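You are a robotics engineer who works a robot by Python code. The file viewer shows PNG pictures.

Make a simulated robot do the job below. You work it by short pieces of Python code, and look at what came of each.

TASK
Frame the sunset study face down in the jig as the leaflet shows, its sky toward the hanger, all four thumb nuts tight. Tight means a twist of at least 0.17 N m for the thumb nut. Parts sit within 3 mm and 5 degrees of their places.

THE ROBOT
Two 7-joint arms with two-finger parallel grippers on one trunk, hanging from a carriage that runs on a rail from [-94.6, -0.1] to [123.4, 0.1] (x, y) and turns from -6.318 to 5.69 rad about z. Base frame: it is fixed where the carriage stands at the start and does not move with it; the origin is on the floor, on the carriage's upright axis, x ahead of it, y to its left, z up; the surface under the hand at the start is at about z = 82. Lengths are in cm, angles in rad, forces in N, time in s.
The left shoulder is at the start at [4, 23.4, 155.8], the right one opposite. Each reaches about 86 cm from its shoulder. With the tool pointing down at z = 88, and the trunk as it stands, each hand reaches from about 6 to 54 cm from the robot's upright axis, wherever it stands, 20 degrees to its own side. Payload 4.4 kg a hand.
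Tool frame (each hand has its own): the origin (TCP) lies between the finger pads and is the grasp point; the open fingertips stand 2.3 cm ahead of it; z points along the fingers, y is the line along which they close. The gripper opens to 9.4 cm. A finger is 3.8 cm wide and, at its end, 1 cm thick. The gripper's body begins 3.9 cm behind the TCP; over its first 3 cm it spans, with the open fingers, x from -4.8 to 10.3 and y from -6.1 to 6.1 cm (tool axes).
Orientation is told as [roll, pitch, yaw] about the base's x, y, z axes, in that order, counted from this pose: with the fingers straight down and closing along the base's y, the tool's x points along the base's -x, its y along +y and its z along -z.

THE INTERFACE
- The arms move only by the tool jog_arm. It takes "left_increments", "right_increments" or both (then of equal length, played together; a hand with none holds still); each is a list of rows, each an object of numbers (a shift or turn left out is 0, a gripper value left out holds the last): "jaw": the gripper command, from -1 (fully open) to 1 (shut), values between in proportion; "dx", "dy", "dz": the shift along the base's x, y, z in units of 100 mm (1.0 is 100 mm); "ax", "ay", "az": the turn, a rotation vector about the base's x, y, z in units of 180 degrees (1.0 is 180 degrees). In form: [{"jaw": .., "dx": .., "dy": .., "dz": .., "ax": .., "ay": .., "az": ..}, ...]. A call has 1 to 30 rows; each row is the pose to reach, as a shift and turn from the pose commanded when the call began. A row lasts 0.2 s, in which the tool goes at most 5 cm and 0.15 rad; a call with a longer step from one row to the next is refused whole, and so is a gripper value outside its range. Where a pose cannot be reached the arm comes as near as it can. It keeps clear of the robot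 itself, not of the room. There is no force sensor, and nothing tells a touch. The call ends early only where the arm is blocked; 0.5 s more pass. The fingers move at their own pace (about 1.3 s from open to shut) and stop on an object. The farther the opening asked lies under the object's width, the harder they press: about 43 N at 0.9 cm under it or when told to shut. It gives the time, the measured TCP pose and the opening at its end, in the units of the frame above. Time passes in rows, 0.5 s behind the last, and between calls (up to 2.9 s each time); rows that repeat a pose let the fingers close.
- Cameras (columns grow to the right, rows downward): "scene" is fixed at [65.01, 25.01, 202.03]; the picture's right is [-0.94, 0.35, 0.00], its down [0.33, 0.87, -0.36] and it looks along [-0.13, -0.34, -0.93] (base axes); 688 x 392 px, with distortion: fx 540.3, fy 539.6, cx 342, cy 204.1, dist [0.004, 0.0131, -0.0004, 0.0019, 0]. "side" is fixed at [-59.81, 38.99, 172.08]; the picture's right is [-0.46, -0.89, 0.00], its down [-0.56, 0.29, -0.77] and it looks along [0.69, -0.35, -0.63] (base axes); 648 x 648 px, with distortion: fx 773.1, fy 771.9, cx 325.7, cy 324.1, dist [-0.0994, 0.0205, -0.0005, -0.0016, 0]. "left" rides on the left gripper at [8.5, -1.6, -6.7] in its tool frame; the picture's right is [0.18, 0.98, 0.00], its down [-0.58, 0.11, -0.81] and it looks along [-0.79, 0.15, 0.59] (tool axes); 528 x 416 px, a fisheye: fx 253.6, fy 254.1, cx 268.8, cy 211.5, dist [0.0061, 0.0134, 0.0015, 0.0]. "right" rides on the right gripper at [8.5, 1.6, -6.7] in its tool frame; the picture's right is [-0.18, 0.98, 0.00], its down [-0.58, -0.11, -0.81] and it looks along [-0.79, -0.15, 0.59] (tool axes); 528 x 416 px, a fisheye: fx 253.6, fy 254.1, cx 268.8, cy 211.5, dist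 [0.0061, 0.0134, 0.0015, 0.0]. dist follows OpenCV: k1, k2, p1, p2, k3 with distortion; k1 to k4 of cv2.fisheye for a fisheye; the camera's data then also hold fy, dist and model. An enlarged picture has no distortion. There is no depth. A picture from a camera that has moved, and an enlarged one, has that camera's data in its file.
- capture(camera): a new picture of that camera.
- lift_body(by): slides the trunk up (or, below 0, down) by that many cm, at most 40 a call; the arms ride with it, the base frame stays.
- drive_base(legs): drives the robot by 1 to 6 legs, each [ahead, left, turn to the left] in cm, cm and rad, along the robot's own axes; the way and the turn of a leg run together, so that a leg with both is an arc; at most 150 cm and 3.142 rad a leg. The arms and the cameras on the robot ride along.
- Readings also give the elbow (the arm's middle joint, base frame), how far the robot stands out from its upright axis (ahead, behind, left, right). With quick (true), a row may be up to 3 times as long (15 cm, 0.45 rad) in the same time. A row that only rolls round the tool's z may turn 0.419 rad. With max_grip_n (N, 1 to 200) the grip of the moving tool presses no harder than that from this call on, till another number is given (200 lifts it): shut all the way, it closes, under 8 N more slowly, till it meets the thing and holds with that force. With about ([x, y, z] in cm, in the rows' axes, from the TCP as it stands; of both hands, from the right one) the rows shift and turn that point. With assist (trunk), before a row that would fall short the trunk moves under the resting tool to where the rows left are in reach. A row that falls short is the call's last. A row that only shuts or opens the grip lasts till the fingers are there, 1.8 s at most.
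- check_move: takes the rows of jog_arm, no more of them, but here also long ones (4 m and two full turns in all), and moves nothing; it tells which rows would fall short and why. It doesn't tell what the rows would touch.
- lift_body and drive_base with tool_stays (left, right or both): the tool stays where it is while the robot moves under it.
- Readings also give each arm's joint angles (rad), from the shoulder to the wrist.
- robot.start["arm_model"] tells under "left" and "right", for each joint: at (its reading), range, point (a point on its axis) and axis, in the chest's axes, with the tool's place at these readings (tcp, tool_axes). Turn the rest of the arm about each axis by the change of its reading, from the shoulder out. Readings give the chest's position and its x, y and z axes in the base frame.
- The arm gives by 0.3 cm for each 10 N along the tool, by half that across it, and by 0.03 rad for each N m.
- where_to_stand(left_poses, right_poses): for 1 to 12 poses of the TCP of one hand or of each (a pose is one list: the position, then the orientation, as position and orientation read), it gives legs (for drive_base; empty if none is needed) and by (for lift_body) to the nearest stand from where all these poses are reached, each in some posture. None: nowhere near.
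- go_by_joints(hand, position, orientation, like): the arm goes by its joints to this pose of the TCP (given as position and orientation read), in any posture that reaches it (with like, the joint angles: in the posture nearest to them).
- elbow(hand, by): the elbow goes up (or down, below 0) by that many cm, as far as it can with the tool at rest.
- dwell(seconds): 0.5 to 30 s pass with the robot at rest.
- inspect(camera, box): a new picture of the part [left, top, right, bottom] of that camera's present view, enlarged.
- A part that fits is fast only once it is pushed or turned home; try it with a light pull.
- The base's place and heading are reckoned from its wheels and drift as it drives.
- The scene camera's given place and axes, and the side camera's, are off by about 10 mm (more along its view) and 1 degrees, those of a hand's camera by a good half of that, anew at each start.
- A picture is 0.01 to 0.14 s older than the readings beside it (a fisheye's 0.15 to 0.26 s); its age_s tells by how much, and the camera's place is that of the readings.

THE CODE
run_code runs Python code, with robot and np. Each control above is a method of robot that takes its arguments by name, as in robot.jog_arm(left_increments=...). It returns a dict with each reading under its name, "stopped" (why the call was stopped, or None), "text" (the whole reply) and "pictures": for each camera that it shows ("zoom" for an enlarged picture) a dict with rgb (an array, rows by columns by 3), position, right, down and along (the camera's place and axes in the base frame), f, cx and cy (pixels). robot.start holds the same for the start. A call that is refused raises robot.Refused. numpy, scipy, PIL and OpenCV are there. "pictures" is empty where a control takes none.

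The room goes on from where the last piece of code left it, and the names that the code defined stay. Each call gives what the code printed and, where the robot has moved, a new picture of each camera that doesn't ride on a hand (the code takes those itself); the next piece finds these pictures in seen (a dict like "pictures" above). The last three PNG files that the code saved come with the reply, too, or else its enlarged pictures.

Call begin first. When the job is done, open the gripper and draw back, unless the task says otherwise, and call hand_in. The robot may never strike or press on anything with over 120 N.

Request:
begin()

```text
The code runs in /workdir/runs/start0.
clock: 0.0
left_position: [52.87, 11.65, 110.48]
left_orientation: [0.0, 0.0, 0.0]
left_grip_width: 9.42
left_joint angles: [0.642, 0.302, -0.892, 1.384, 0.665, -1.614, 0.742]
left_elbow: [27.57, 32.39, 127.67]
right_position: [52.81, -32.7, 115.62]
right_orientation: [0.0, 0.0, 0.002]
right_grip_width: 9.41
right_joint angles: [0.677, 0.754, -0.862, 1.522, 0.967, -1.545, 0.545]
right_elbow: [23.89, -47.41, 134.47]
trunk travel left (down, up): [-69.5, 7.5]
robot x, y, heading: [-0.02, 0.03, -0.003]
stands out: [58.2, 9.4, 40.6, 55.7]
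chest position: [-0.1, -0.12, 155.76]
chest axes: [[1.0, 0.0, 0.0], [0.0, 1.0, 0.0], [0.0, 0.0, 1.0]]
at 0 s; pictures: scene, side
```

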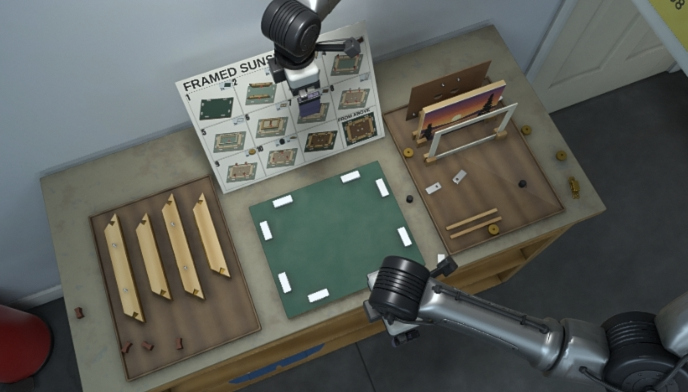

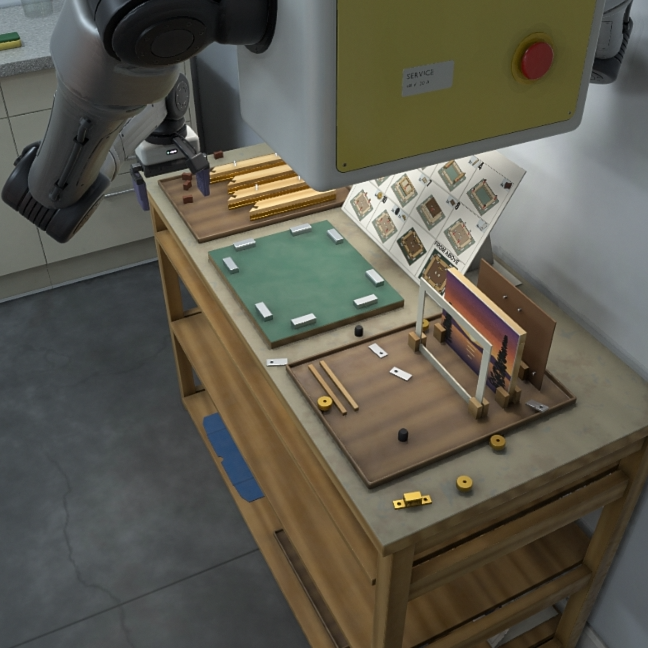

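```python
import os, time
print(os.getcwd())
print({k:v for k,v in robot.start.items() if k not in ('pictures','text')})
r=robot.inspect(camera='scene', box=[170,20,400,200])
print(r['text'])
r=robot.capture(camera='left')
print(r['text'])
from PIL import Image
Image.fromarray(r['pictures']['left']['rgb']).save('l.png')
r=robot.capture(camera='right')
Image.fromarray(r['pictures']['right']['rgb']).save('r.png')
print({k:v for k,v in r['pictures']['right'].items() if k!='rgb'})
```

```text
/workdir/runs/start0
{'stopped': None, 'clock': 0.0, 'left_position': [52.87, 11.65, 110.48], 'left_orientation': [0.0, 0.0, 0.0], 'left_grip_width': 9.42, 'left_joint angles': [0.642, 0.302, -0.892, 1.384, 0.665, -1.614, 0.742], 'left_elbow': [27.57, 32.39, 127.67], 'right_position': [52.81, -32.7, 115.62], 'right_orientation': [0.0, 0.0, 0.002], 'right_grip_width': 9.41, 'right_joint angles': [0.677, 0.754, -0.862, 1.522, 0.967, -1.545, 0.545], 'right_elbow': [23.89, -47.41, 134.47], 'trunk travel left (down, up)': [-69.5, 7.5], 'robot x, y, heading': [-0.02, 0.03, -0.003], 'stands out': [58.2, 9.4, 40.6, 55.7], 'chest position': [-0.1, -0.12, 155.76], 'chest axes': [[1.0, 0.0, 0.0], [0.0, 1.0, 0.0], [0.0, 0.0, 1.0]], 'arm_model': {'left': {'at': [0.64176, 0.30264, -0.89256, 1.38335, 0.66427, -1.6146, 0.74142], 'range': [[-1.15192, 2.96706], [-0.40143, 2.56563], [-2.56563, 2.56563], [0.03491, 2.51327], [-2.86234, 2.86234], [-2.00713, 2.00713], [-3.00197, 3.00197]], 'point': [[4.0, 16.14, 0.0], [4.0, 23.44, 0.0], [10.42, 26.78, -8.59], [27.4, 32.27, -28.04], [36.46, 26.6, -30.05], [52.77, 11.66, -29.08], [52.77, 11.66, -34.58]], 'axis': [[0.0, -1.0, 0.0], [0.8011, 0.0, 0.5986], [-0.5713, -0.2981, 0.7647], [-0.5118, -0.5989, -0.6159], [-0.7368, 0.6747, -0.0438], [-0.6753, -0.7375, -0.0001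], [0.0, -0.0001, 1.0]], 'slides': [False, False, False, False, False, False, False], 'tcp': [52.77, 11.66, -45.28], 'tool_axes': [[-1.0, 0.0, 0.0], [0.0, 1.0, 0.0001], [0.0, 0.0001, -1.0]]}, 'right': {'at': [0.67649, 0.75468, -0.86237, 1.52175, 0.96639, -1.54479, 0.54542], 'range': [[-1.15192, 2.96706], [-0.40143, 2.56563], [-2.56563, 2.56563], [0.03491, 2.51327], [-2.86234, 2.86234], [-2.00713, 2.00713], [-3.00197, 3.00197]], 'point': [[4.0, -16.14, 0.0], [4.0, -23.43, 0.0], [9.12, -31.13, -6.38], [23.68, -47.36, -21.26], [33.88, -44.18, -23.31], [52.79, -32.7, -23.89], [52.79, -32.7, -29.39]], 'axis': [[0.0, -1.0, 0.0], [-0.7798, 0.0, -0.6261], [0.4561, -0.6851, -0.568], [0.3131, -0.4739, 0.823], [0.8544, 0.519, -0.0262], [0.5192, -0.8547, 0.0008], [0.0002, -0.0008, -1.0]], 'slides': [False, False, False, False, False, False, False], 'tcp': [52.79, -32.71, -40.09], 'tool_axes': [[-1.0, -0.0005, -0.0002], [-0.0005, 1.0, -0.0008], [0.0002, -0.0008, -1.0]]}}}
2.16 times; it has an f, cx and cy of its own
taken
{'position': array([ 44.27, -31.09, 122.41]), 'right': array([ 0.1831,  0.9831, -0.0014]), 'down': array([ 0.5826, -0.1073,  0.8057]), 'along': array([ 0.7919, -0.1483, -0.5923]), 'f': 253.6, 'cx': 268.8, 'cy': 211.5, 'fy': 254.1, 'dist': array([0.0061, 0.0134, 0.0015, 0.    ]), 'model': 'fisheye', 'age_s': 0.225}
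at 0 s; pictures: l.png, r.png
```

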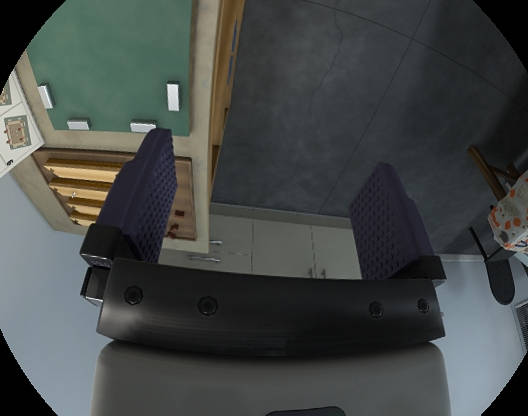

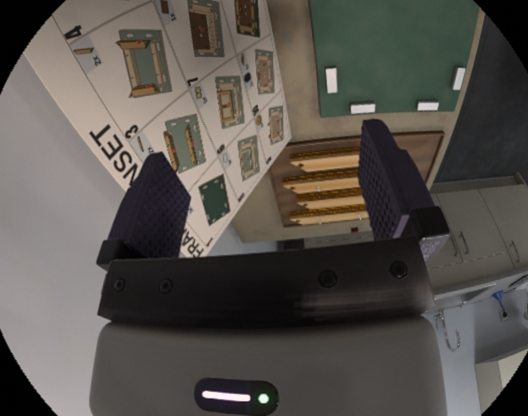

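```python
import numpy as np, cv2, json
from PIL import Image, ImageDraw
from scipy.spatial.transform import Rotation as Rot
np.set_printoptions(precision=3, suppress=True, linewidth=150)
def save(p,name,scale=1):
    im=p['rgb'] if isinstance(p,dict) else p
    im=np.ascontiguousarray(im)
    if scale!=1: im=cv2.resize(im,None,fx=scale,fy=scale,interpolation=cv2.INTER_CUBIC)
    Image.fromarray(im).save(name)
def zoom(cam,box,name=None,scale=1):
    r=robot.inspect(camera=cam,box=[int(b) for b in box])
    p=r['pictures']['zoom']
    if name: save(p,name,scale)
    return p
p=zoom('scene',[380,50,600,270],'a.png');print(p['rgb'].shape,{k:v for k,v in p.items() if k!='rgb'})
p=zoom('scene',[60,170,270,385],'b.png');print(p['rgb'].shape)
p=zoom('side',[260,240,600,530],'c.png');print(p['rgb'].shape)
```

```text
(389, 688, 3) {'position': array([ 65.01,  25.01, 202.03]), 'right': array([-0.937,  0.35 ,  0.   ]), 'down': array([ 0.327,  0.874, -0.36 ]), 'along': array([-0.126, -0.338, -0.933]), 'f': 953.9, 'cx': 83.7, 'cy': 272.0, 'age_s': 0.039}
(389, 688, 3)
(648, 648, 3)
at 0 s; pictures: a.png, b.png, c.png
```

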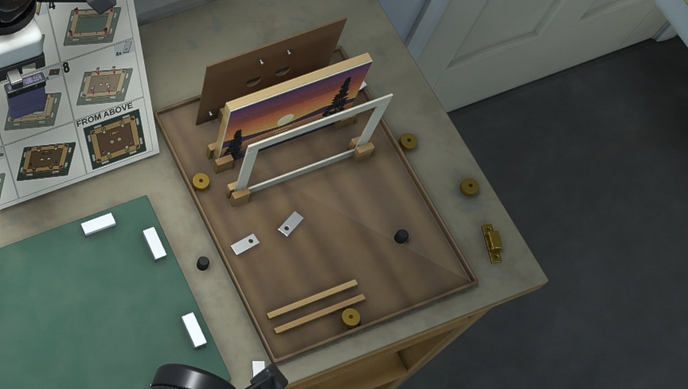

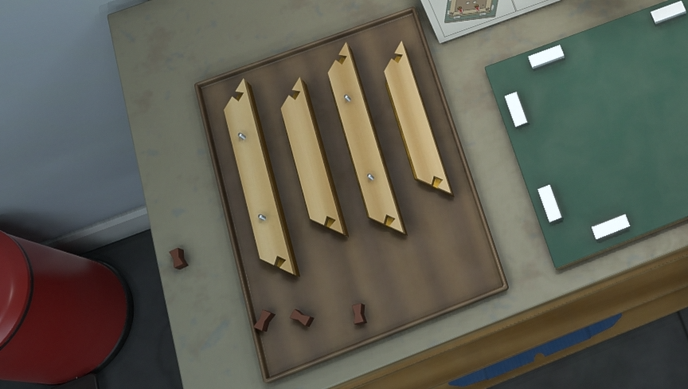

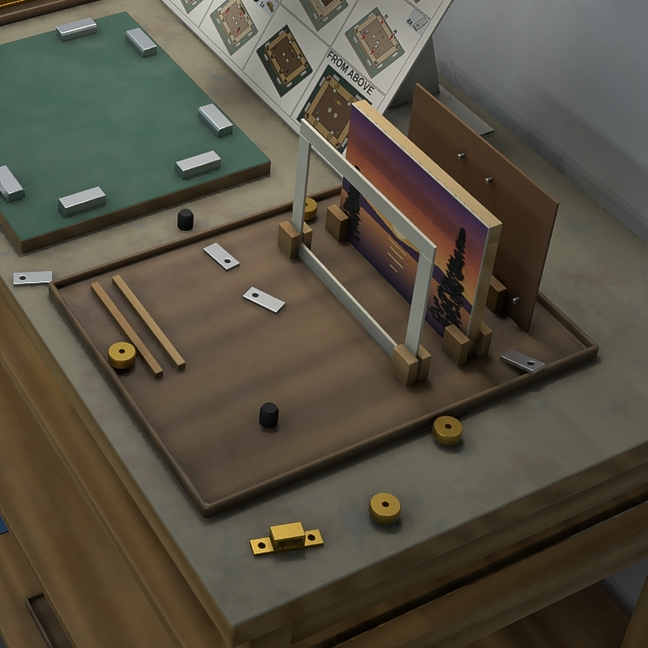

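```python
R0=np.diag([-1.,1.,-1.])
def ori2R(o): return Rot.from_euler('xyz',o).as_matrix()@R0
def R2ori(R): return Rot.from_matrix(R@R0.T).as_euler('xyz')
def ray(p,uv):
    uv=np.asarray(uv,float).reshape(-1,2)
    K=np.array([[p['f'],0,p['cx']],[0,p.get('fy',p['f']),p['cy']],[0,0,1.]])
    m=p.get('model')
    if m=='fisheye': n=cv2.fisheye.undistortPoints(uv.reshape(-1,1,2),K,np.array(p['dist'],float)).reshape(-1,2)
    elif 'dist' in p: n=cv2.undistortPoints(uv.reshape(-1,1,2),K,np.array(p['dist'],float)).reshape(-1,2)
    else: n=(uv-[p['cx'],p['cy']])/[K[0,0],K[1,1]]
    M=np.array([p['right'],p['down'],p['along']],float)
    d=np.c_[n,np.ones(len(n))]@M
    return d/np.linalg.norm(d,axis=1)[:,None]
def atz(p,uv,z):
    d=ray(p,uv); o=np.array(p['position'],float)
    return o+d*((z-o[2])/d[:,2])[:,None]
def proj(p,X):
    X=np.asarray(X,float).reshape(-1,3)
    M=np.array([p['right'],p['down'],p['along']],float)
    c=(X-np.array(p['position']))@M.T
    K=np.array([[p['f'],0,p['cx']],[0,p.get('fy',p['f']),p['cy']],[0,0,1.]])
    if p.get('model')=='fisheye':
        r=np.hypot(c[:,0],c[:,1]); th=np.arctan2(r,c[:,2]); k=p['dist']
        td=th*(1+k[0]*th**2+k[1]*th**4+k[2]*th**6+k[3]*th**8)
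        s=td/np.maximum(r,1e-9)
        return np.c_[K[0,0]*s*c[:,0]+K[0,2],K[1,1]*s*c[:,1]+K[1,2]]
    d=np.array(p['dist'],float) if 'dist' in p else np.zeros(5)
    return cv2.projectPoints(c.reshape(-1,1,3),np.zeros(3),np.zeros(3),K,d)[0].reshape(-1,2)
def tri(obs):
    A=np.zeros((3,3));b=np.zeros(3);L=[]
    for p,uv in obs:
        d=ray(p,uv)[0];o=np.array(p['position'],float);P=np.eye(3)-np.outer(d,d);A+=P;b+=P@o;L.append((P,o))
    X=np.linalg.solve(A,b)
    return X,[np.linalg.norm(P@(X-o)) for P,o in L]
sc=robot.start['pictures']['scene'];sd=robot.start['pictures']['side']
print({k:v for k,v in sc.items() if k!='rgb'})
print('jig',atz(sc,[[250,207],[377,161],[424,268],[289,316]],83.5))
print('jig side',atz(sd,[[208,252],[327,221],[403,298],[272,341]],83.5))
print('table',atz(sc,[[41,177],[493,25],[606,210]],82))
print('trayA',atz(sc,[[89,216],[212,177],[261,329],[129,380]],83))
print('trayB',atz(sc,[[383,114],[564,210],[449,255]],83))
print('leaf',atz(sc,[[222,194],[385,136]],82))
r=robot.jog_arm(right_increments=[{'dx':-0.4*i,'dz':0.1*i} for i in range(1,8)])
print(r['text'])
```

```text
{'position': array([ 65.01,  25.01, 202.03]), 'right': array([-0.937,  0.35 ,  0.   ]), 'down': array([ 0.327,  0.874, -0.36 ]), 'along': array([-0.126, -0.338, -0.933]), 'f': 540.3, 'cx': 342.0, 'cy': 204.1, 'fy': 539.6, 'dist': array([ 0.004,  0.013, -0.   ,  0.002,  0.   ]), 'model': 'radial', 'age_s': 0.039}
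jig [[ 69.46  -24.772  83.5  ]
 [ 37.08  -25.427  83.5  ]
 [ 37.107   3.006  83.5  ]
 [ 68.949   2.57   83.5  ]]
jig side [[ 68.008   0.358  83.5  ]
 [ 67.488 -26.757  83.5  ]
 [ 36.535 -26.937  83.5  ]
 [ 36.428   0.158  83.5  ]]
table [[114.806 -50.652  82.   ]
 [ -8.062 -53.084  82.   ]
 [ -9.098   4.817  82.   ]]
trayA [[105.506 -36.034  83.   ]
 [ 75.799 -35.613  83.   ]
 [ 75.548   3.008  83.   ]
 [104.661   3.365  83.   ]]
trayB [[ 30.665 -37.305  83.   ]
 [  0.677   1.558  83.   ]
 [ 30.444   2.114  83.   ]]
leaf [[ 74.84  -30.961  82.   ]
 [ 32.277 -31.797  82.   ]]
clock: 1.7
left_position: [52.76, 11.61, 110.47]
left_orientation: [0.0, 0.0, 0.0]
left_grip_width: 9.42
left_joint angles: [0.642, 0.302, -0.892, 1.384, 0.665, -1.616, 0.742]
left_elbow: [27.24, 32.04, 127.81]
right_position: [50.84, -32.56, 116.33]
right_orientation: [0.0, 0.0, 0.002]
right_grip_width: 9.41
right_joint angles: [0.585, 0.754, -0.749, 1.613, 0.918, -1.613, 0.552]
right_elbow: [21.77, -47.49, 133.12]
right joints allow a turn about the tool's z of: [3.491, -3.665]
trunk travel left (down, up): [-69.4, 7.6]
robot x, y, heading: [-0.02, 0.03, -0.003]
stands out: [58.2, 9.4, 40.6, 56.0]
chest position: [-0.09, -0.13, 155.72]
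chest axes: [[1.0, -0.0001, 0.0001], [0.0001, 1.0, -0.0001], [-0.0001, 0.0001, 1.0]]
stopped in row 2 (right hand): the arm was blocked; the commanded pose is now the measured one
at 2 s; pictures: scene, side
```

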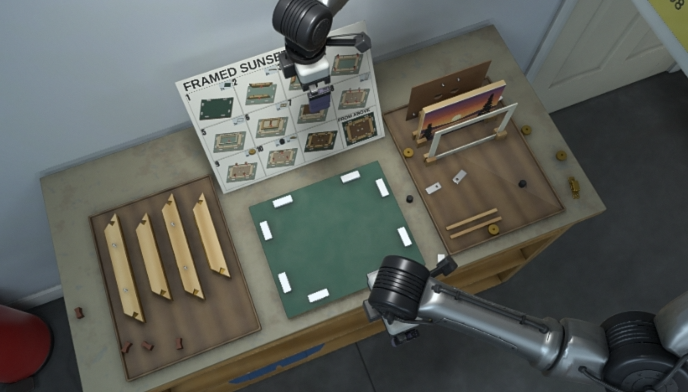

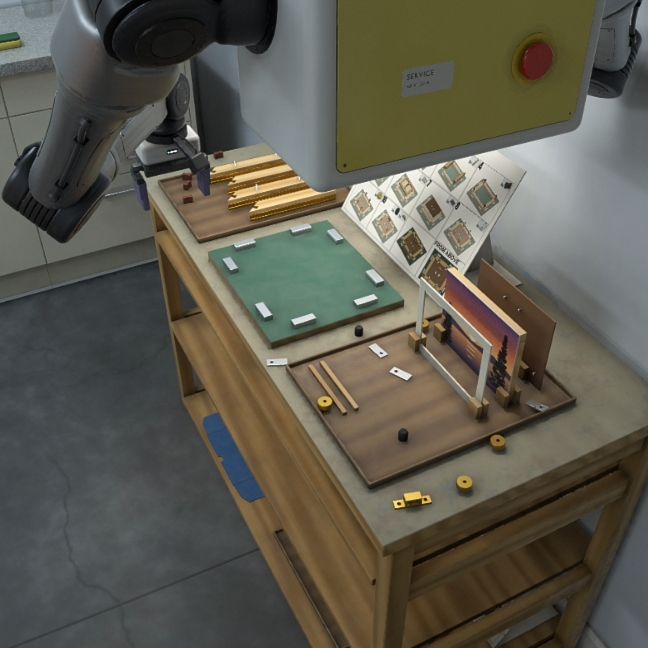

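```python
r=robot.jog_arm(right_increments=[{'dy':0.15*i} for i in range(1,8)])
print(r['text'])
r=robot.elbow(hand='right',by=-6)
print(r['text'])
print(robot.check_move(right_increments=[{'dx':-1.5,'dy':0.5}])['text'])
```

```text
clock: 3.6
left_position: [52.75, 11.62, 110.46]
left_orientation: [0.0, 0.0, 0.0]
left_grip_width: 9.42
left_joint angles: [0.642, 0.302, -0.892, 1.384, 0.663, -1.616, 0.742]
left_elbow: [27.24, 32.04, 127.81]
right_position: [50.87, -22.07, 116.22]
right_orientation: [-0.002, 0.0, 0.002]
right_grip_width: 9.41
right_joint angles: [0.623, 0.572, -0.822, 1.646, 0.82, -1.698, 0.721]
right_elbow: [24.76, -42.03, 130.32]
right joints allow a turn about the tool's z of: [3.142, -4.014]
trunk travel left (down, up): [-69.4, 7.6]
robot x, y, heading: [-0.02, 0.03, -0.003]
stands out: [58.2, 9.4, 40.6, 50.2]
chest position: [-0.1, -0.13, 155.72]
chest axes: [[1.0, 0.0, 0.0], [0.0, 1.0, -0.0002], [0.0, 0.0002, 1.0]]
clock: 4.8
left_position: [52.73, 11.57, 110.48]
left_orientation: [0.0, 0.0, 0.0]
left_grip_width: 9.42
left_joint angles: [0.642, 0.302, -0.892, 1.386, 0.663, -1.618, 0.744]
left_elbow: [27.24, 32.04, 127.81]
right_position: [50.84, -22.03, 116.23]
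right_orientation: [0.0, 0.0, 0.002]
right_grip_width: 9.41
right_joint angles: [0.45, 0.367, -0.466, 1.648, 0.532, -1.883, 0.487]
right_elbow: [22.0, -35.32, 124.94]
trunk travel left (down, up): [-69.4, 7.6]
robot x, y, heading: [-0.02, 0.03, -0.003]
stands out: [58.2, 9.4, 40.6, 43.3]
chest position: [-0.1, -0.12, 155.71]
chest axes: [[1.0, -0.0001, 0.0], [0.0001, 1.0, -0.0001], [0.0, 0.0001, 1.0]]
every row is in reach
at 5 s; pictures: scene, side
```

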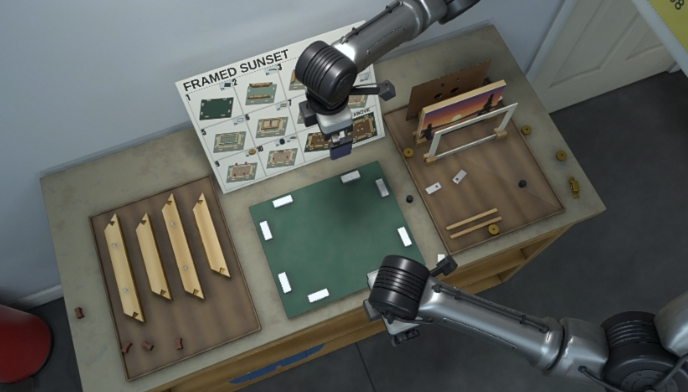

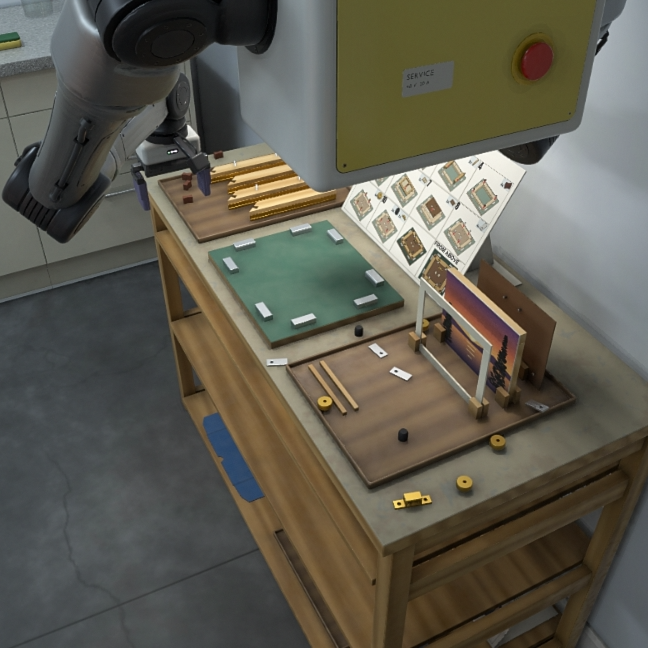

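```python
S=dict(r)
LOG=[]
def upd(r):
    global S
    if 'left_position' in r: S=dict(r)
    if r.get('stopped'): print('!!STOPPED',r['stopped'])
    return r
def P(h): return np.array(S[h+'_position'],float)
def Rm(h): return ori2R(S[h+'_orientation'])
def W(h): return S[h+'_grip_width']
def st(h=None):
    for k in ([h] if h else ['left','right']):
        print(k,P(k),np.array(S[k+'_orientation']),'w',W(k),'elb',S[k+'_elbow'],'q',S[k+'_joint angles'])
    print(' base',S['robot x, y, heading'],'out',S['stands out'],'chest',S['chest position'],'t',S['clock'])
def mkrow(d,rv,jaw=None):
    row=dict(dx=float(d[0])/10,dy=float(d[1])/10,dz=float(d[2])/10,ax=float(rv[0])/np.pi,ay=float(rv[1])/np.pi,az=float(rv[2])/np.pi)
    if jaw is not None: row['jaw']=float(jaw)
    return row
def rel(h,d=(0,0,0),rv=(0,0,0),jaw=None,v=3.0,w=0.12,hold=0,**kw):
    d=np.array(d,float);rv=np.array(rv,float)
    n=int(max(1,np.ceil(np.linalg.norm(d)/v-1e-9),np.ceil(np.linalg.norm(rv)/w-1e-9)))
    k=int(np.ceil((n+hold)/30)); m=int(np.ceil(n/k))
    for j in range(k):
        rows=[mkrow(d/k*(i/m),rv/k*(i/m),jaw) for i in range(1,m+1)]
        if j==k-1: rows+=[rows[-1]]*min(hold,30-m)
        r=upd(robot.jog_arm(**{h+'_increments':rows},**kw))
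        if r.get('stopped'): break
    return r
def goto(h,pos=None,R=None,**kw):
    d=np.zeros(3) if pos is None else np.array(pos,float)-P(h)
    rv=np.zeros(3) if R is None else Rot.from_matrix(R@Rm(h).T).as_rotvec()
    return rel(h,d,rv,**kw)
print(r.keys())
upd(robot.dwell(seconds=0.5))
for i in range(3):
    rel('right',(-6,2,0)); st('right')
for i in range(2):
    rel('left',(-10,3,3)); st('left')
```

```text
dict_keys(['stopped', 'text', 'clock', 'left_position', 'left_orientation', 'left_grip_width', 'left_joint angles', 'left_elbow', 'right_position', 'right_orientation', 'right_grip_width', 'right_joint angles', 'right_elbow', 'trunk travel left (down, up)', 'robot x, y, heading', 'stands out', 'chest position', 'chest axes', 'pictures'])
right [ 44.77 -20.03 116.35] [-0.002 -0.002  0.002] w 9.41 elb [19.15, -38.27, 124.65] q [0.368, 0.452, -0.567, 1.859, 0.6, -1.897, 0.668]
 base [-0.02, 0.03, -0.003] out [58.2, 9.4, 40.6, 46.2] chest [0.1, 0.06, 155.64] t 6.4
right [ 38.69 -18.16 116.4 ] [-0.002 -0.002  0.002] w 9.41 elb [17.41, -42.33, 126.06] q [0.358, 0.581, -0.754, 2.047, 0.689, -1.847, 0.911]
 base [-0.02, 0.03, -0.003] out [58.2, 9.4, 40.6, 50.2] chest [0.09, 0.06, 155.62] t 7.4
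right [ 32.68 -16.1  116.33] [-0.002 -0.002  0.002] w 9.41 elb [15.67, -42.98, 125.83] q [0.302, 0.613, -0.859, 2.197, 0.653, -1.855, 1.061]
 base [-0.02, 0.03, -0.003] out [58.2, 9.4, 40.6, 51.1] chest [-0.07, -0.16, 155.79] t 8.5
left [ 42.78  14.56 113.5 ] [ 0.    -0.001  0.   ] w 9.42 elb [20.92, 38.69, 125.88] q [0.461, 0.487, -0.859, 1.843, 0.668, -1.756, 0.901]
 base [-0.02, 0.03, -0.003] out [48.1, 9.4, 46.8, 51.1] chest [-0.07, -0.18, 155.79] t 9.7
left [ 32.78  17.81 116.68] [ 0.    -0.001  0.   ] w 9.42 elb [14.93, 44.35, 126.66] q [0.286, 0.653, -0.822, 2.211, 0.675, -1.841, 1.038]
 base [-0.02, 0.03, -0.003] out [38.1, 9.4, 52.4, 51.1] chest [-0.07, -0.17, 155.79] t 10.9
at 11 s; pictures: scene, side
```

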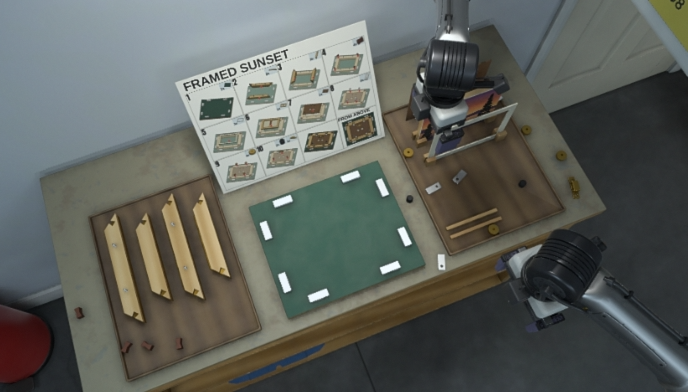

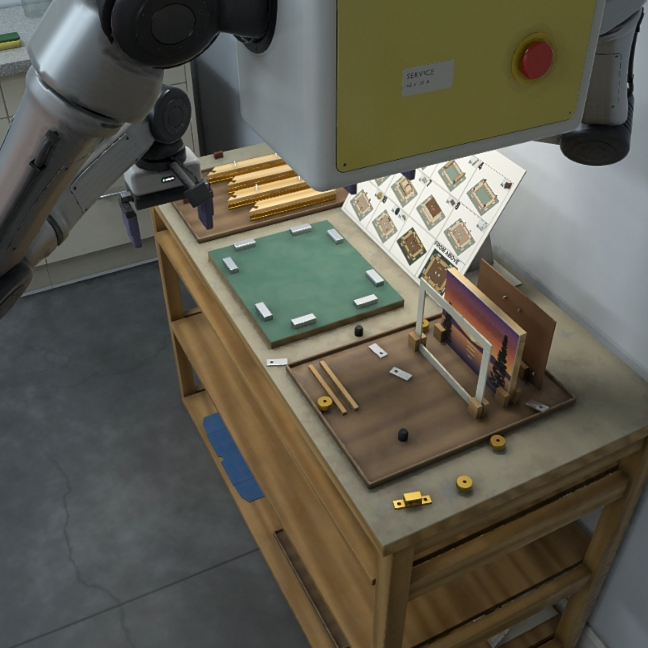

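```python
p=zoom('scene',[175,60,300,130],'a.png',1.5)
p=zoom('scene',[270,35,395,105],'b.png',1.5)
p=zoom('scene',[170,15,400,200],'c.png',2)
upd(robot.elbow(hand='right',by=-6)); st()
```

```text
left [ 32.81  17.78 116.66] [0. 0. 0.] w 9.42 elb [15.12, 44.22, 126.56] q [0.298, 0.658, -0.836, 2.213, 0.686, -1.838, 1.049]
right [ 32.69 -16.13 116.32] [0.    0.    0.003] w 9.41 elb [10.21, -37.25, 121.3] q [0.113, 0.424, -0.593, 2.199, 0.461, -2.007, 0.806]
 base [-0.02, 0.03, -0.003] out [38.3, 9.4, 52.6, 45.1] chest [0.04, 0.07, 155.73] t 11.9
at 12 s; pictures: scene, side, a.png, b.png, c.png
```

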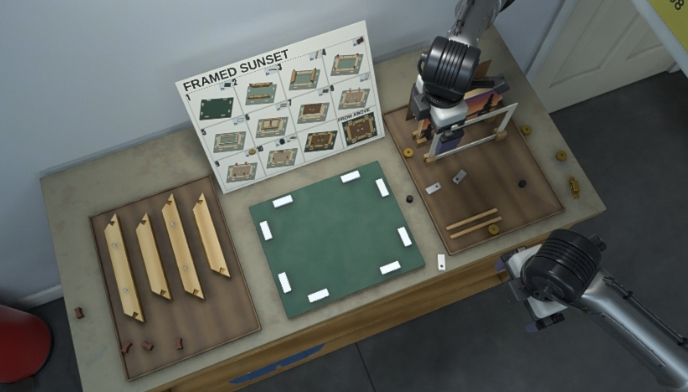

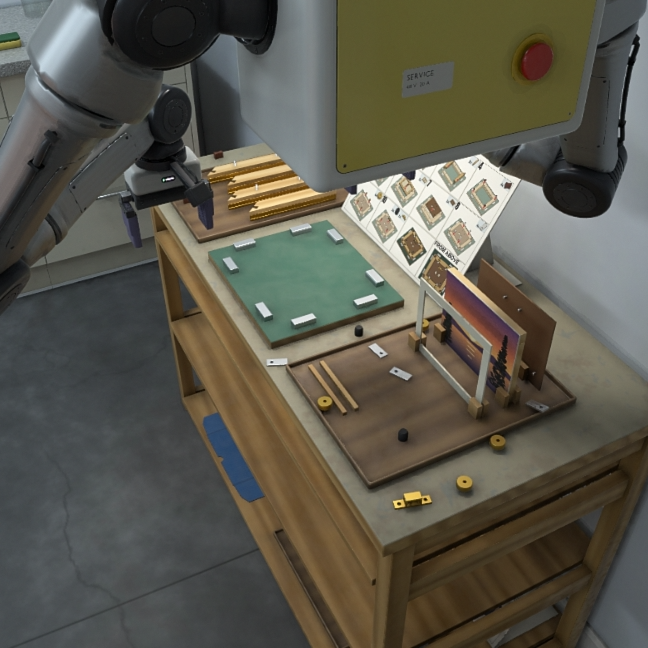

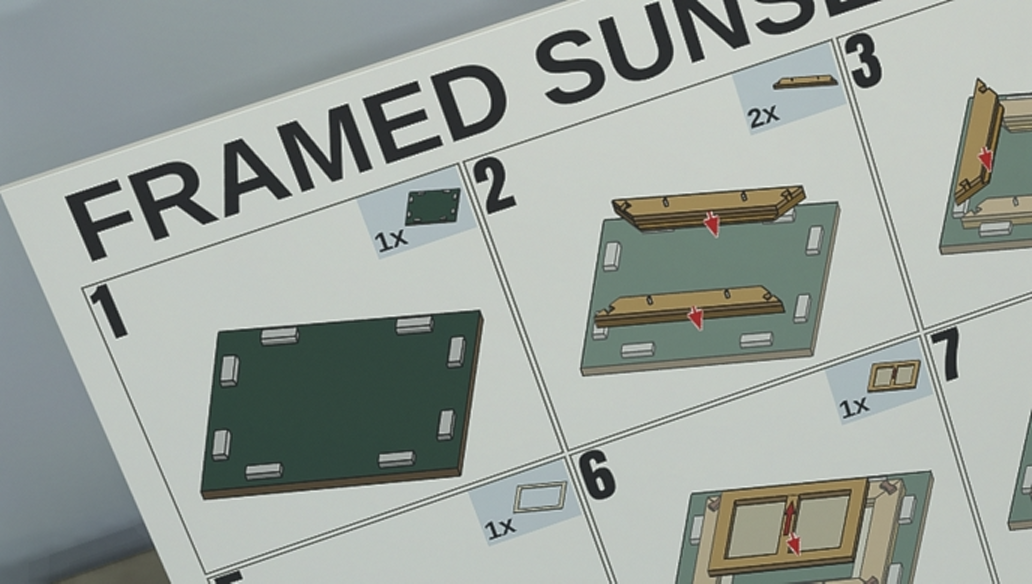

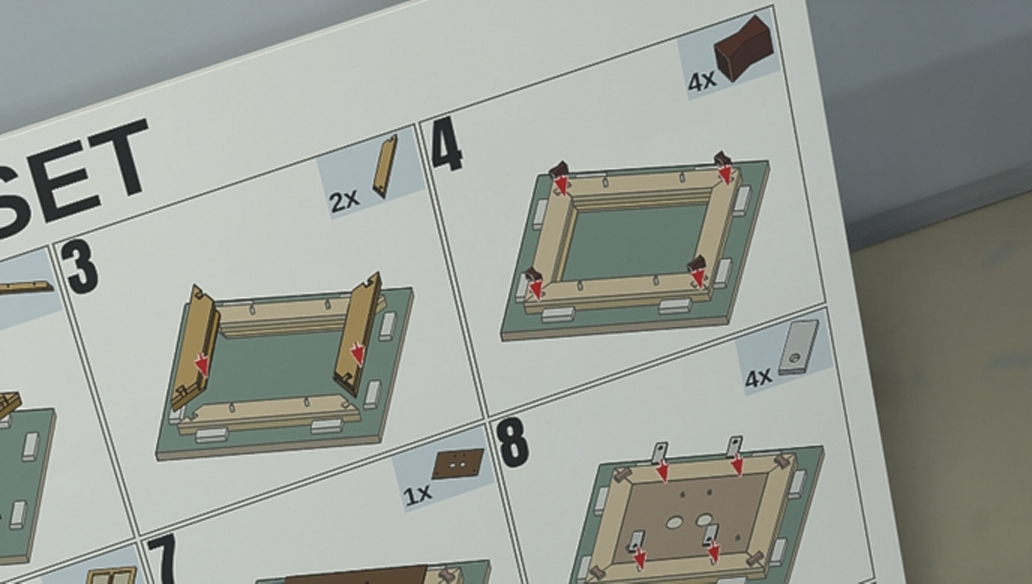

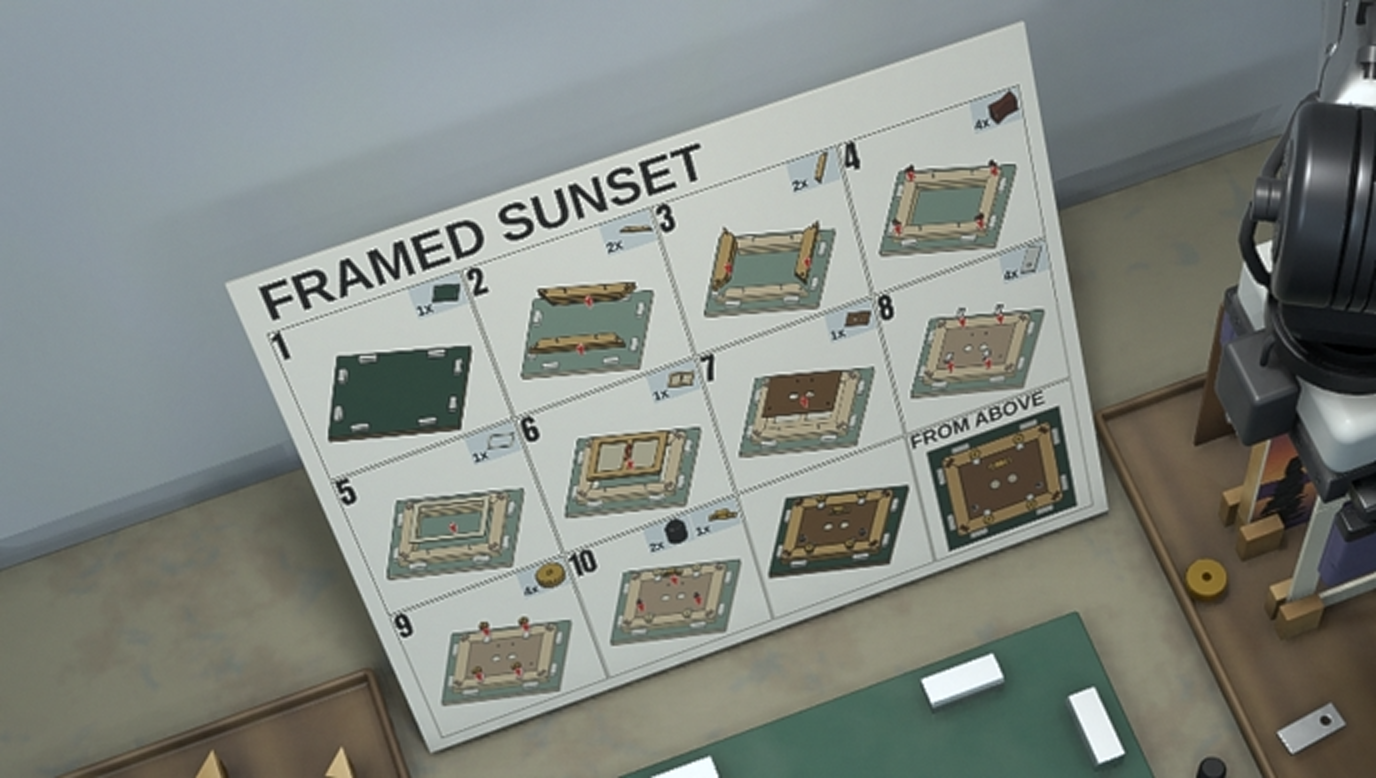

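```python
# rectified leaflet mosaic
pc=zoom('scene',[170,15,400,200])
cor=np.array([[226,283],[1024,21],[1108,512],[431,752]])/2.
Xb=atz(pc,cor[2:],82); print(Xb)
dirs=ray(pc,cor)
def rectify(pz,Wd=2400,Hd=1700):
    uv=proj(pz,np.array(pc['position'])+dirs*100).astype(np.float32)
    H=cv2.getPerspectiveTransform(uv,np.float32([[0,0],[Wd,0],[Wd,Hd],[0,Hd]]))
    im=cv2.warpPerspective(pz['rgb'],H,(Wd,Hd),flags=cv2.INTER_CUBIC)
    m=cv2.warpPerspective(np.ones(pz['rgb'].shape[:2],np.uint8),H,(Wd,Hd),flags=cv2.INTER_NEAREST)
    return im,cv2.erode(m,np.ones((9,9),np.uint8))
mos=rectify(pc)[0]
for cy in [50,95,140,175]:
    for cx in [225,285,345]:
        pz=zoom('scene',[cx-57,cy-32,cx+57,cy+32])
        im,m=rectify(pz); mos[m>0]=im[m>0]
save(mos,'leaflet.png')
save(mos[1150:,:1250],'a.png');save(mos[1150:,1150:],'b.png');save(mos[680:1200,:],'c.png',0.75)
```

```text
[[ 32.378 -31.549  82.   ]
 [ 74.424 -30.789  82.   ]]
at 12 s; pictures: a.png, b.png, c.png
```

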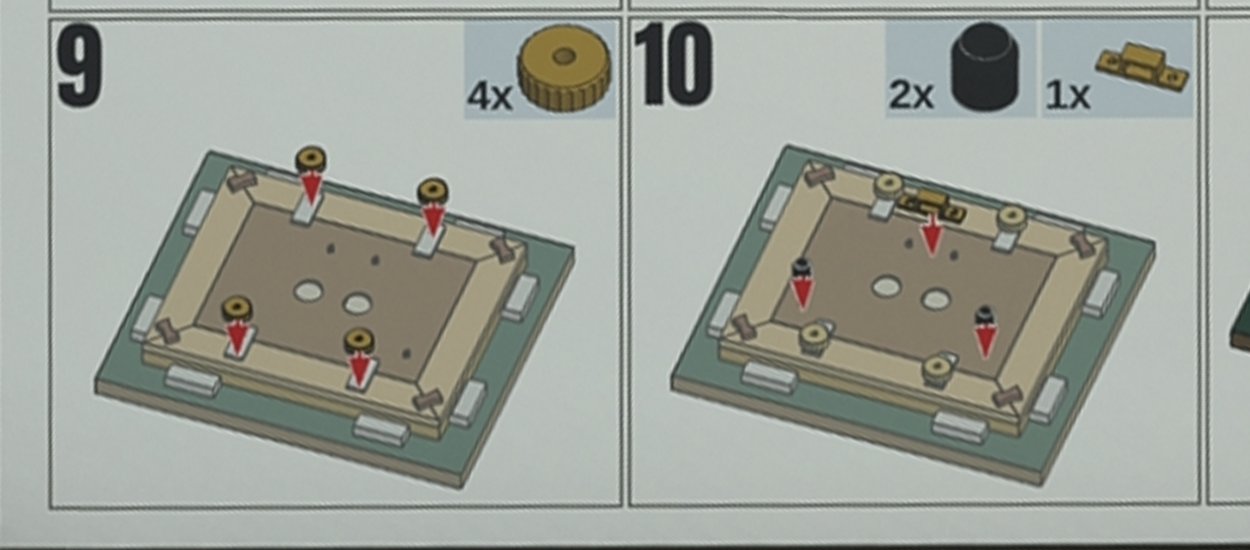

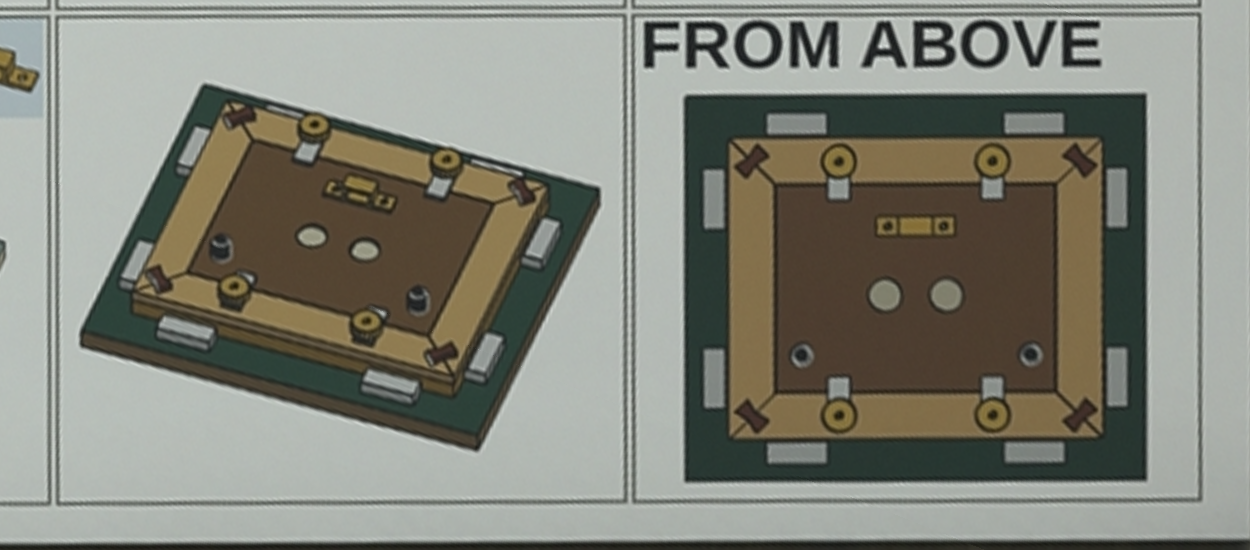

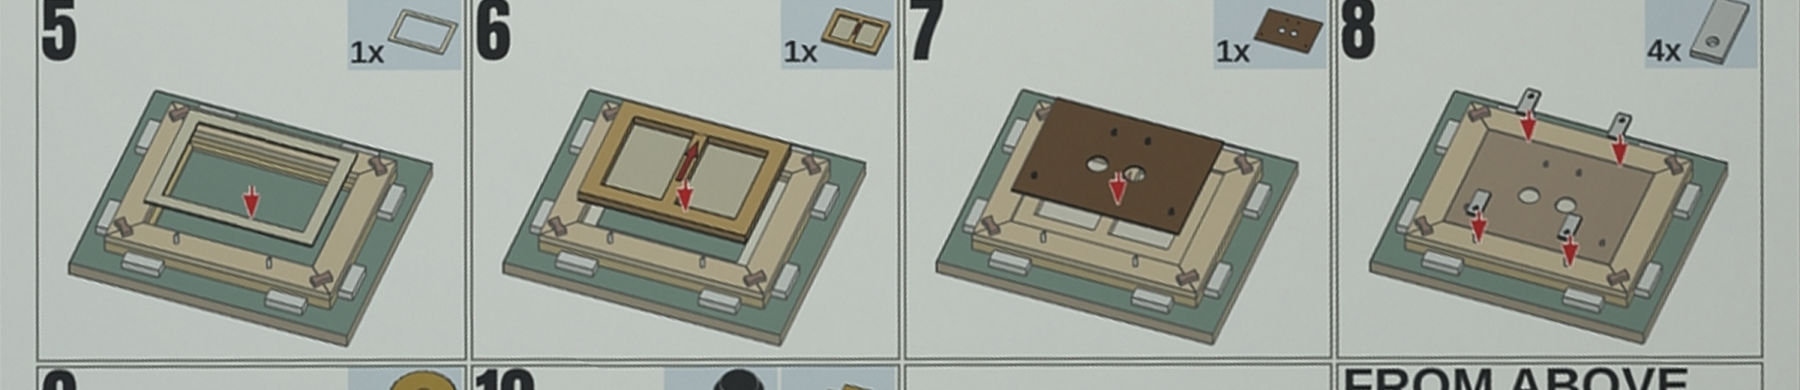

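View /workdir/runs/start0/leaflet.png

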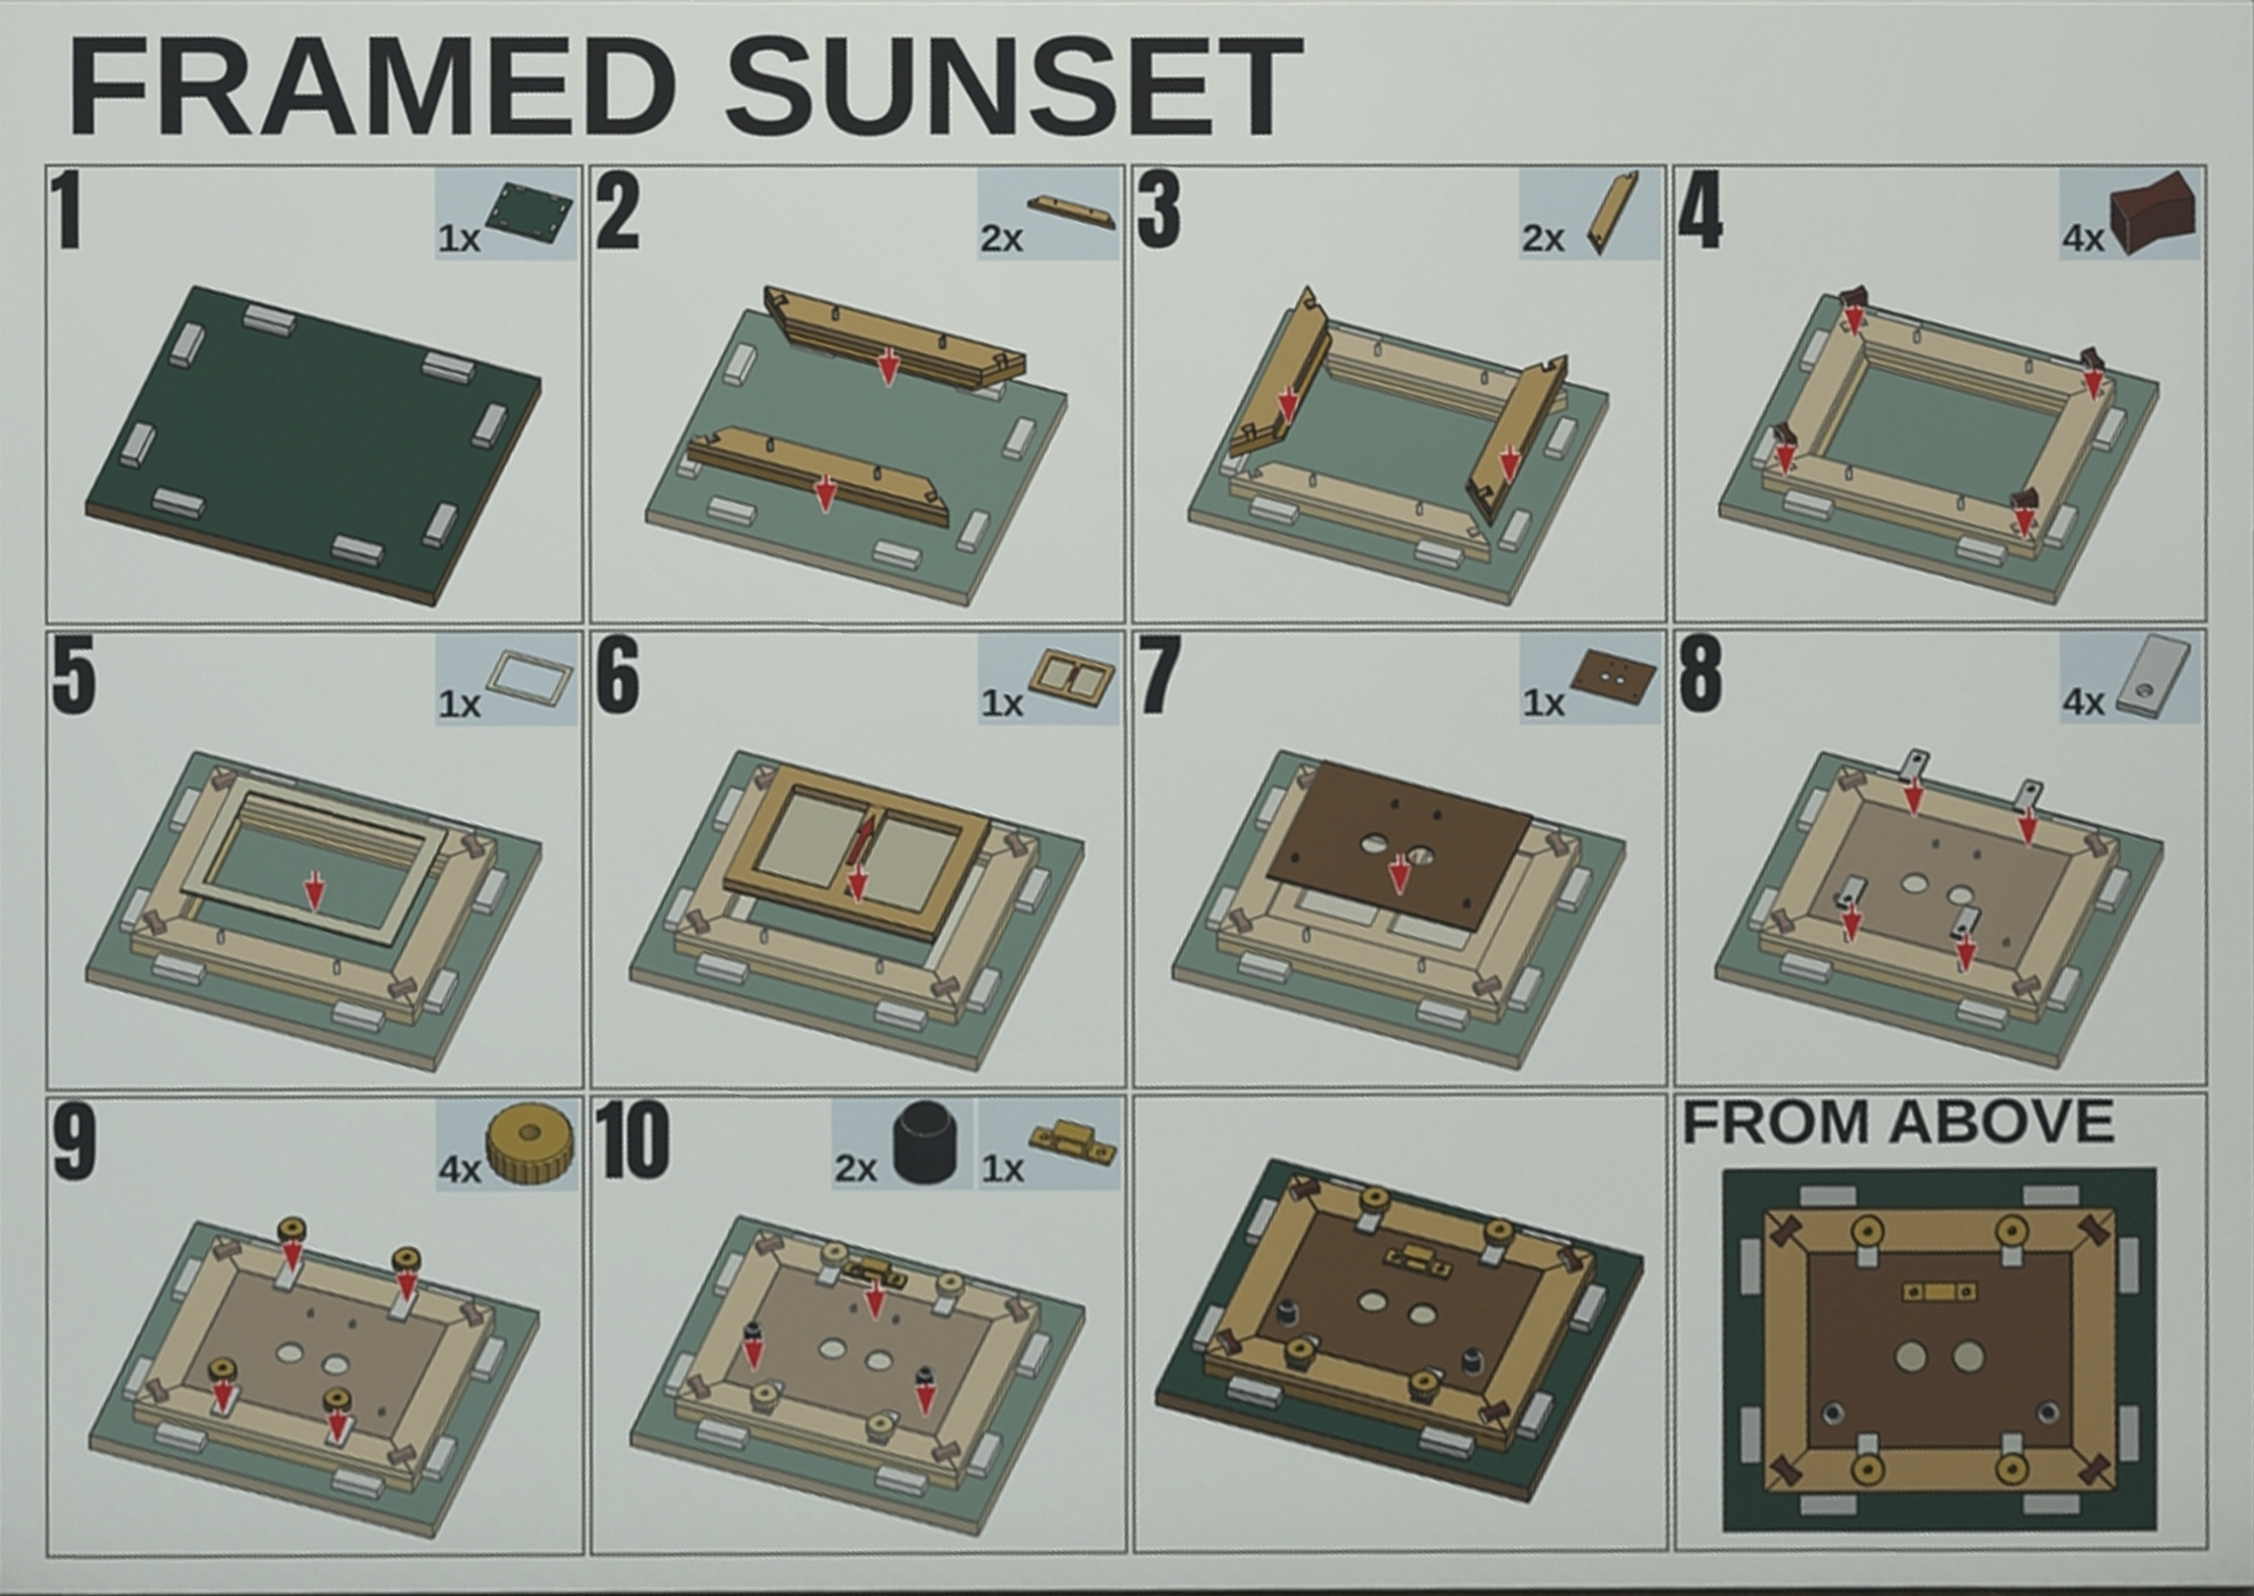

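```python
def mosaic(cam,box,k=6):
    """virtual undistorted pinhole picture, k x native, from several inspect calls"""
    base=robot.capture(camera=cam)['pictures'][cam]
    H0,W0=base['rgb'].shape[:2]
    tw,th=W0/k*0.98,H0/k*0.98
    l,t,r_,b=box
    nx=int(np.ceil((r_-l)/(tw*0.85)));ny=int(np.ceil((b-t)/(th*0.85)))
    f=base['f']*k
    q={kk:base[kk] for kk in ('position','right','down','along')}
    q.update(f=f,cx=0.,cy=0.)
    cs=proj(q,base['position']+100*ray(base,[[l,t],[r_,t],[r_,b],[l,b]]))
    q['cx'],q['cy']=-cs.min(0); Wd,Hd=(cs.max(0)-cs.min(0)).astype(int)
    out=np.zeros((Hd,Wd,3),np.uint8)
    for j in range(ny):
        for i in range(nx):
            cx=l+(i+.5)*(r_-l)/nx;cy=t+(j+.5)*(b-t)/ny
            bx=[max(0,cx-tw/2),max(0,cy-th/2),min(W0,cx+tw/2),min(H0,cy+th/2)]
            pz=zoom(cam,bx); h,w=pz['rgb'].shape[:2]
            src=np.float32([[0,0],[w,0],[w,h],[0,h]])
            dst=proj(q,pz['position']+100*ray(pz,src)).astype(np.float32)
            Hm=cv2.getPerspectiveTransform(src,dst)
            im=cv2.warpPerspective(pz['rgb'],Hm,(Wd,Hd),flags=cv2.INTER_CUBIC)
            m=cv2.erode(cv2.warpPerspective(np.ones((h,w),np.uint8),Hm,(Wd,Hd),flags=cv2.INTER_NEAREST),np.ones((7,7),np.uint8))
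            out[m>0]=im[m>0]
    q['rgb']=out
    return q
t0=time.time()
M_A=mosaic('scene',[65,170,270,385]); save(M_A,'a.png')
M_J=mosaic('scene',[240,140,460,325]); save(M_J,'mj.png')
M_SB=mosaic('side',[260,250,590,520]); save(M_SB,'b.png')
M_SJ=mosaic('side',[150,140,420,355]); save(M_SJ,'c.png')
print(time.time()-t0,M_A['rgb'].shape,M_SB['rgb'].shape)
```

```text
47.834471225738525 (1291, 1231, 3) (1652, 2015, 3)
at 12 s; pictures: a.png, mj.png, c.png
```

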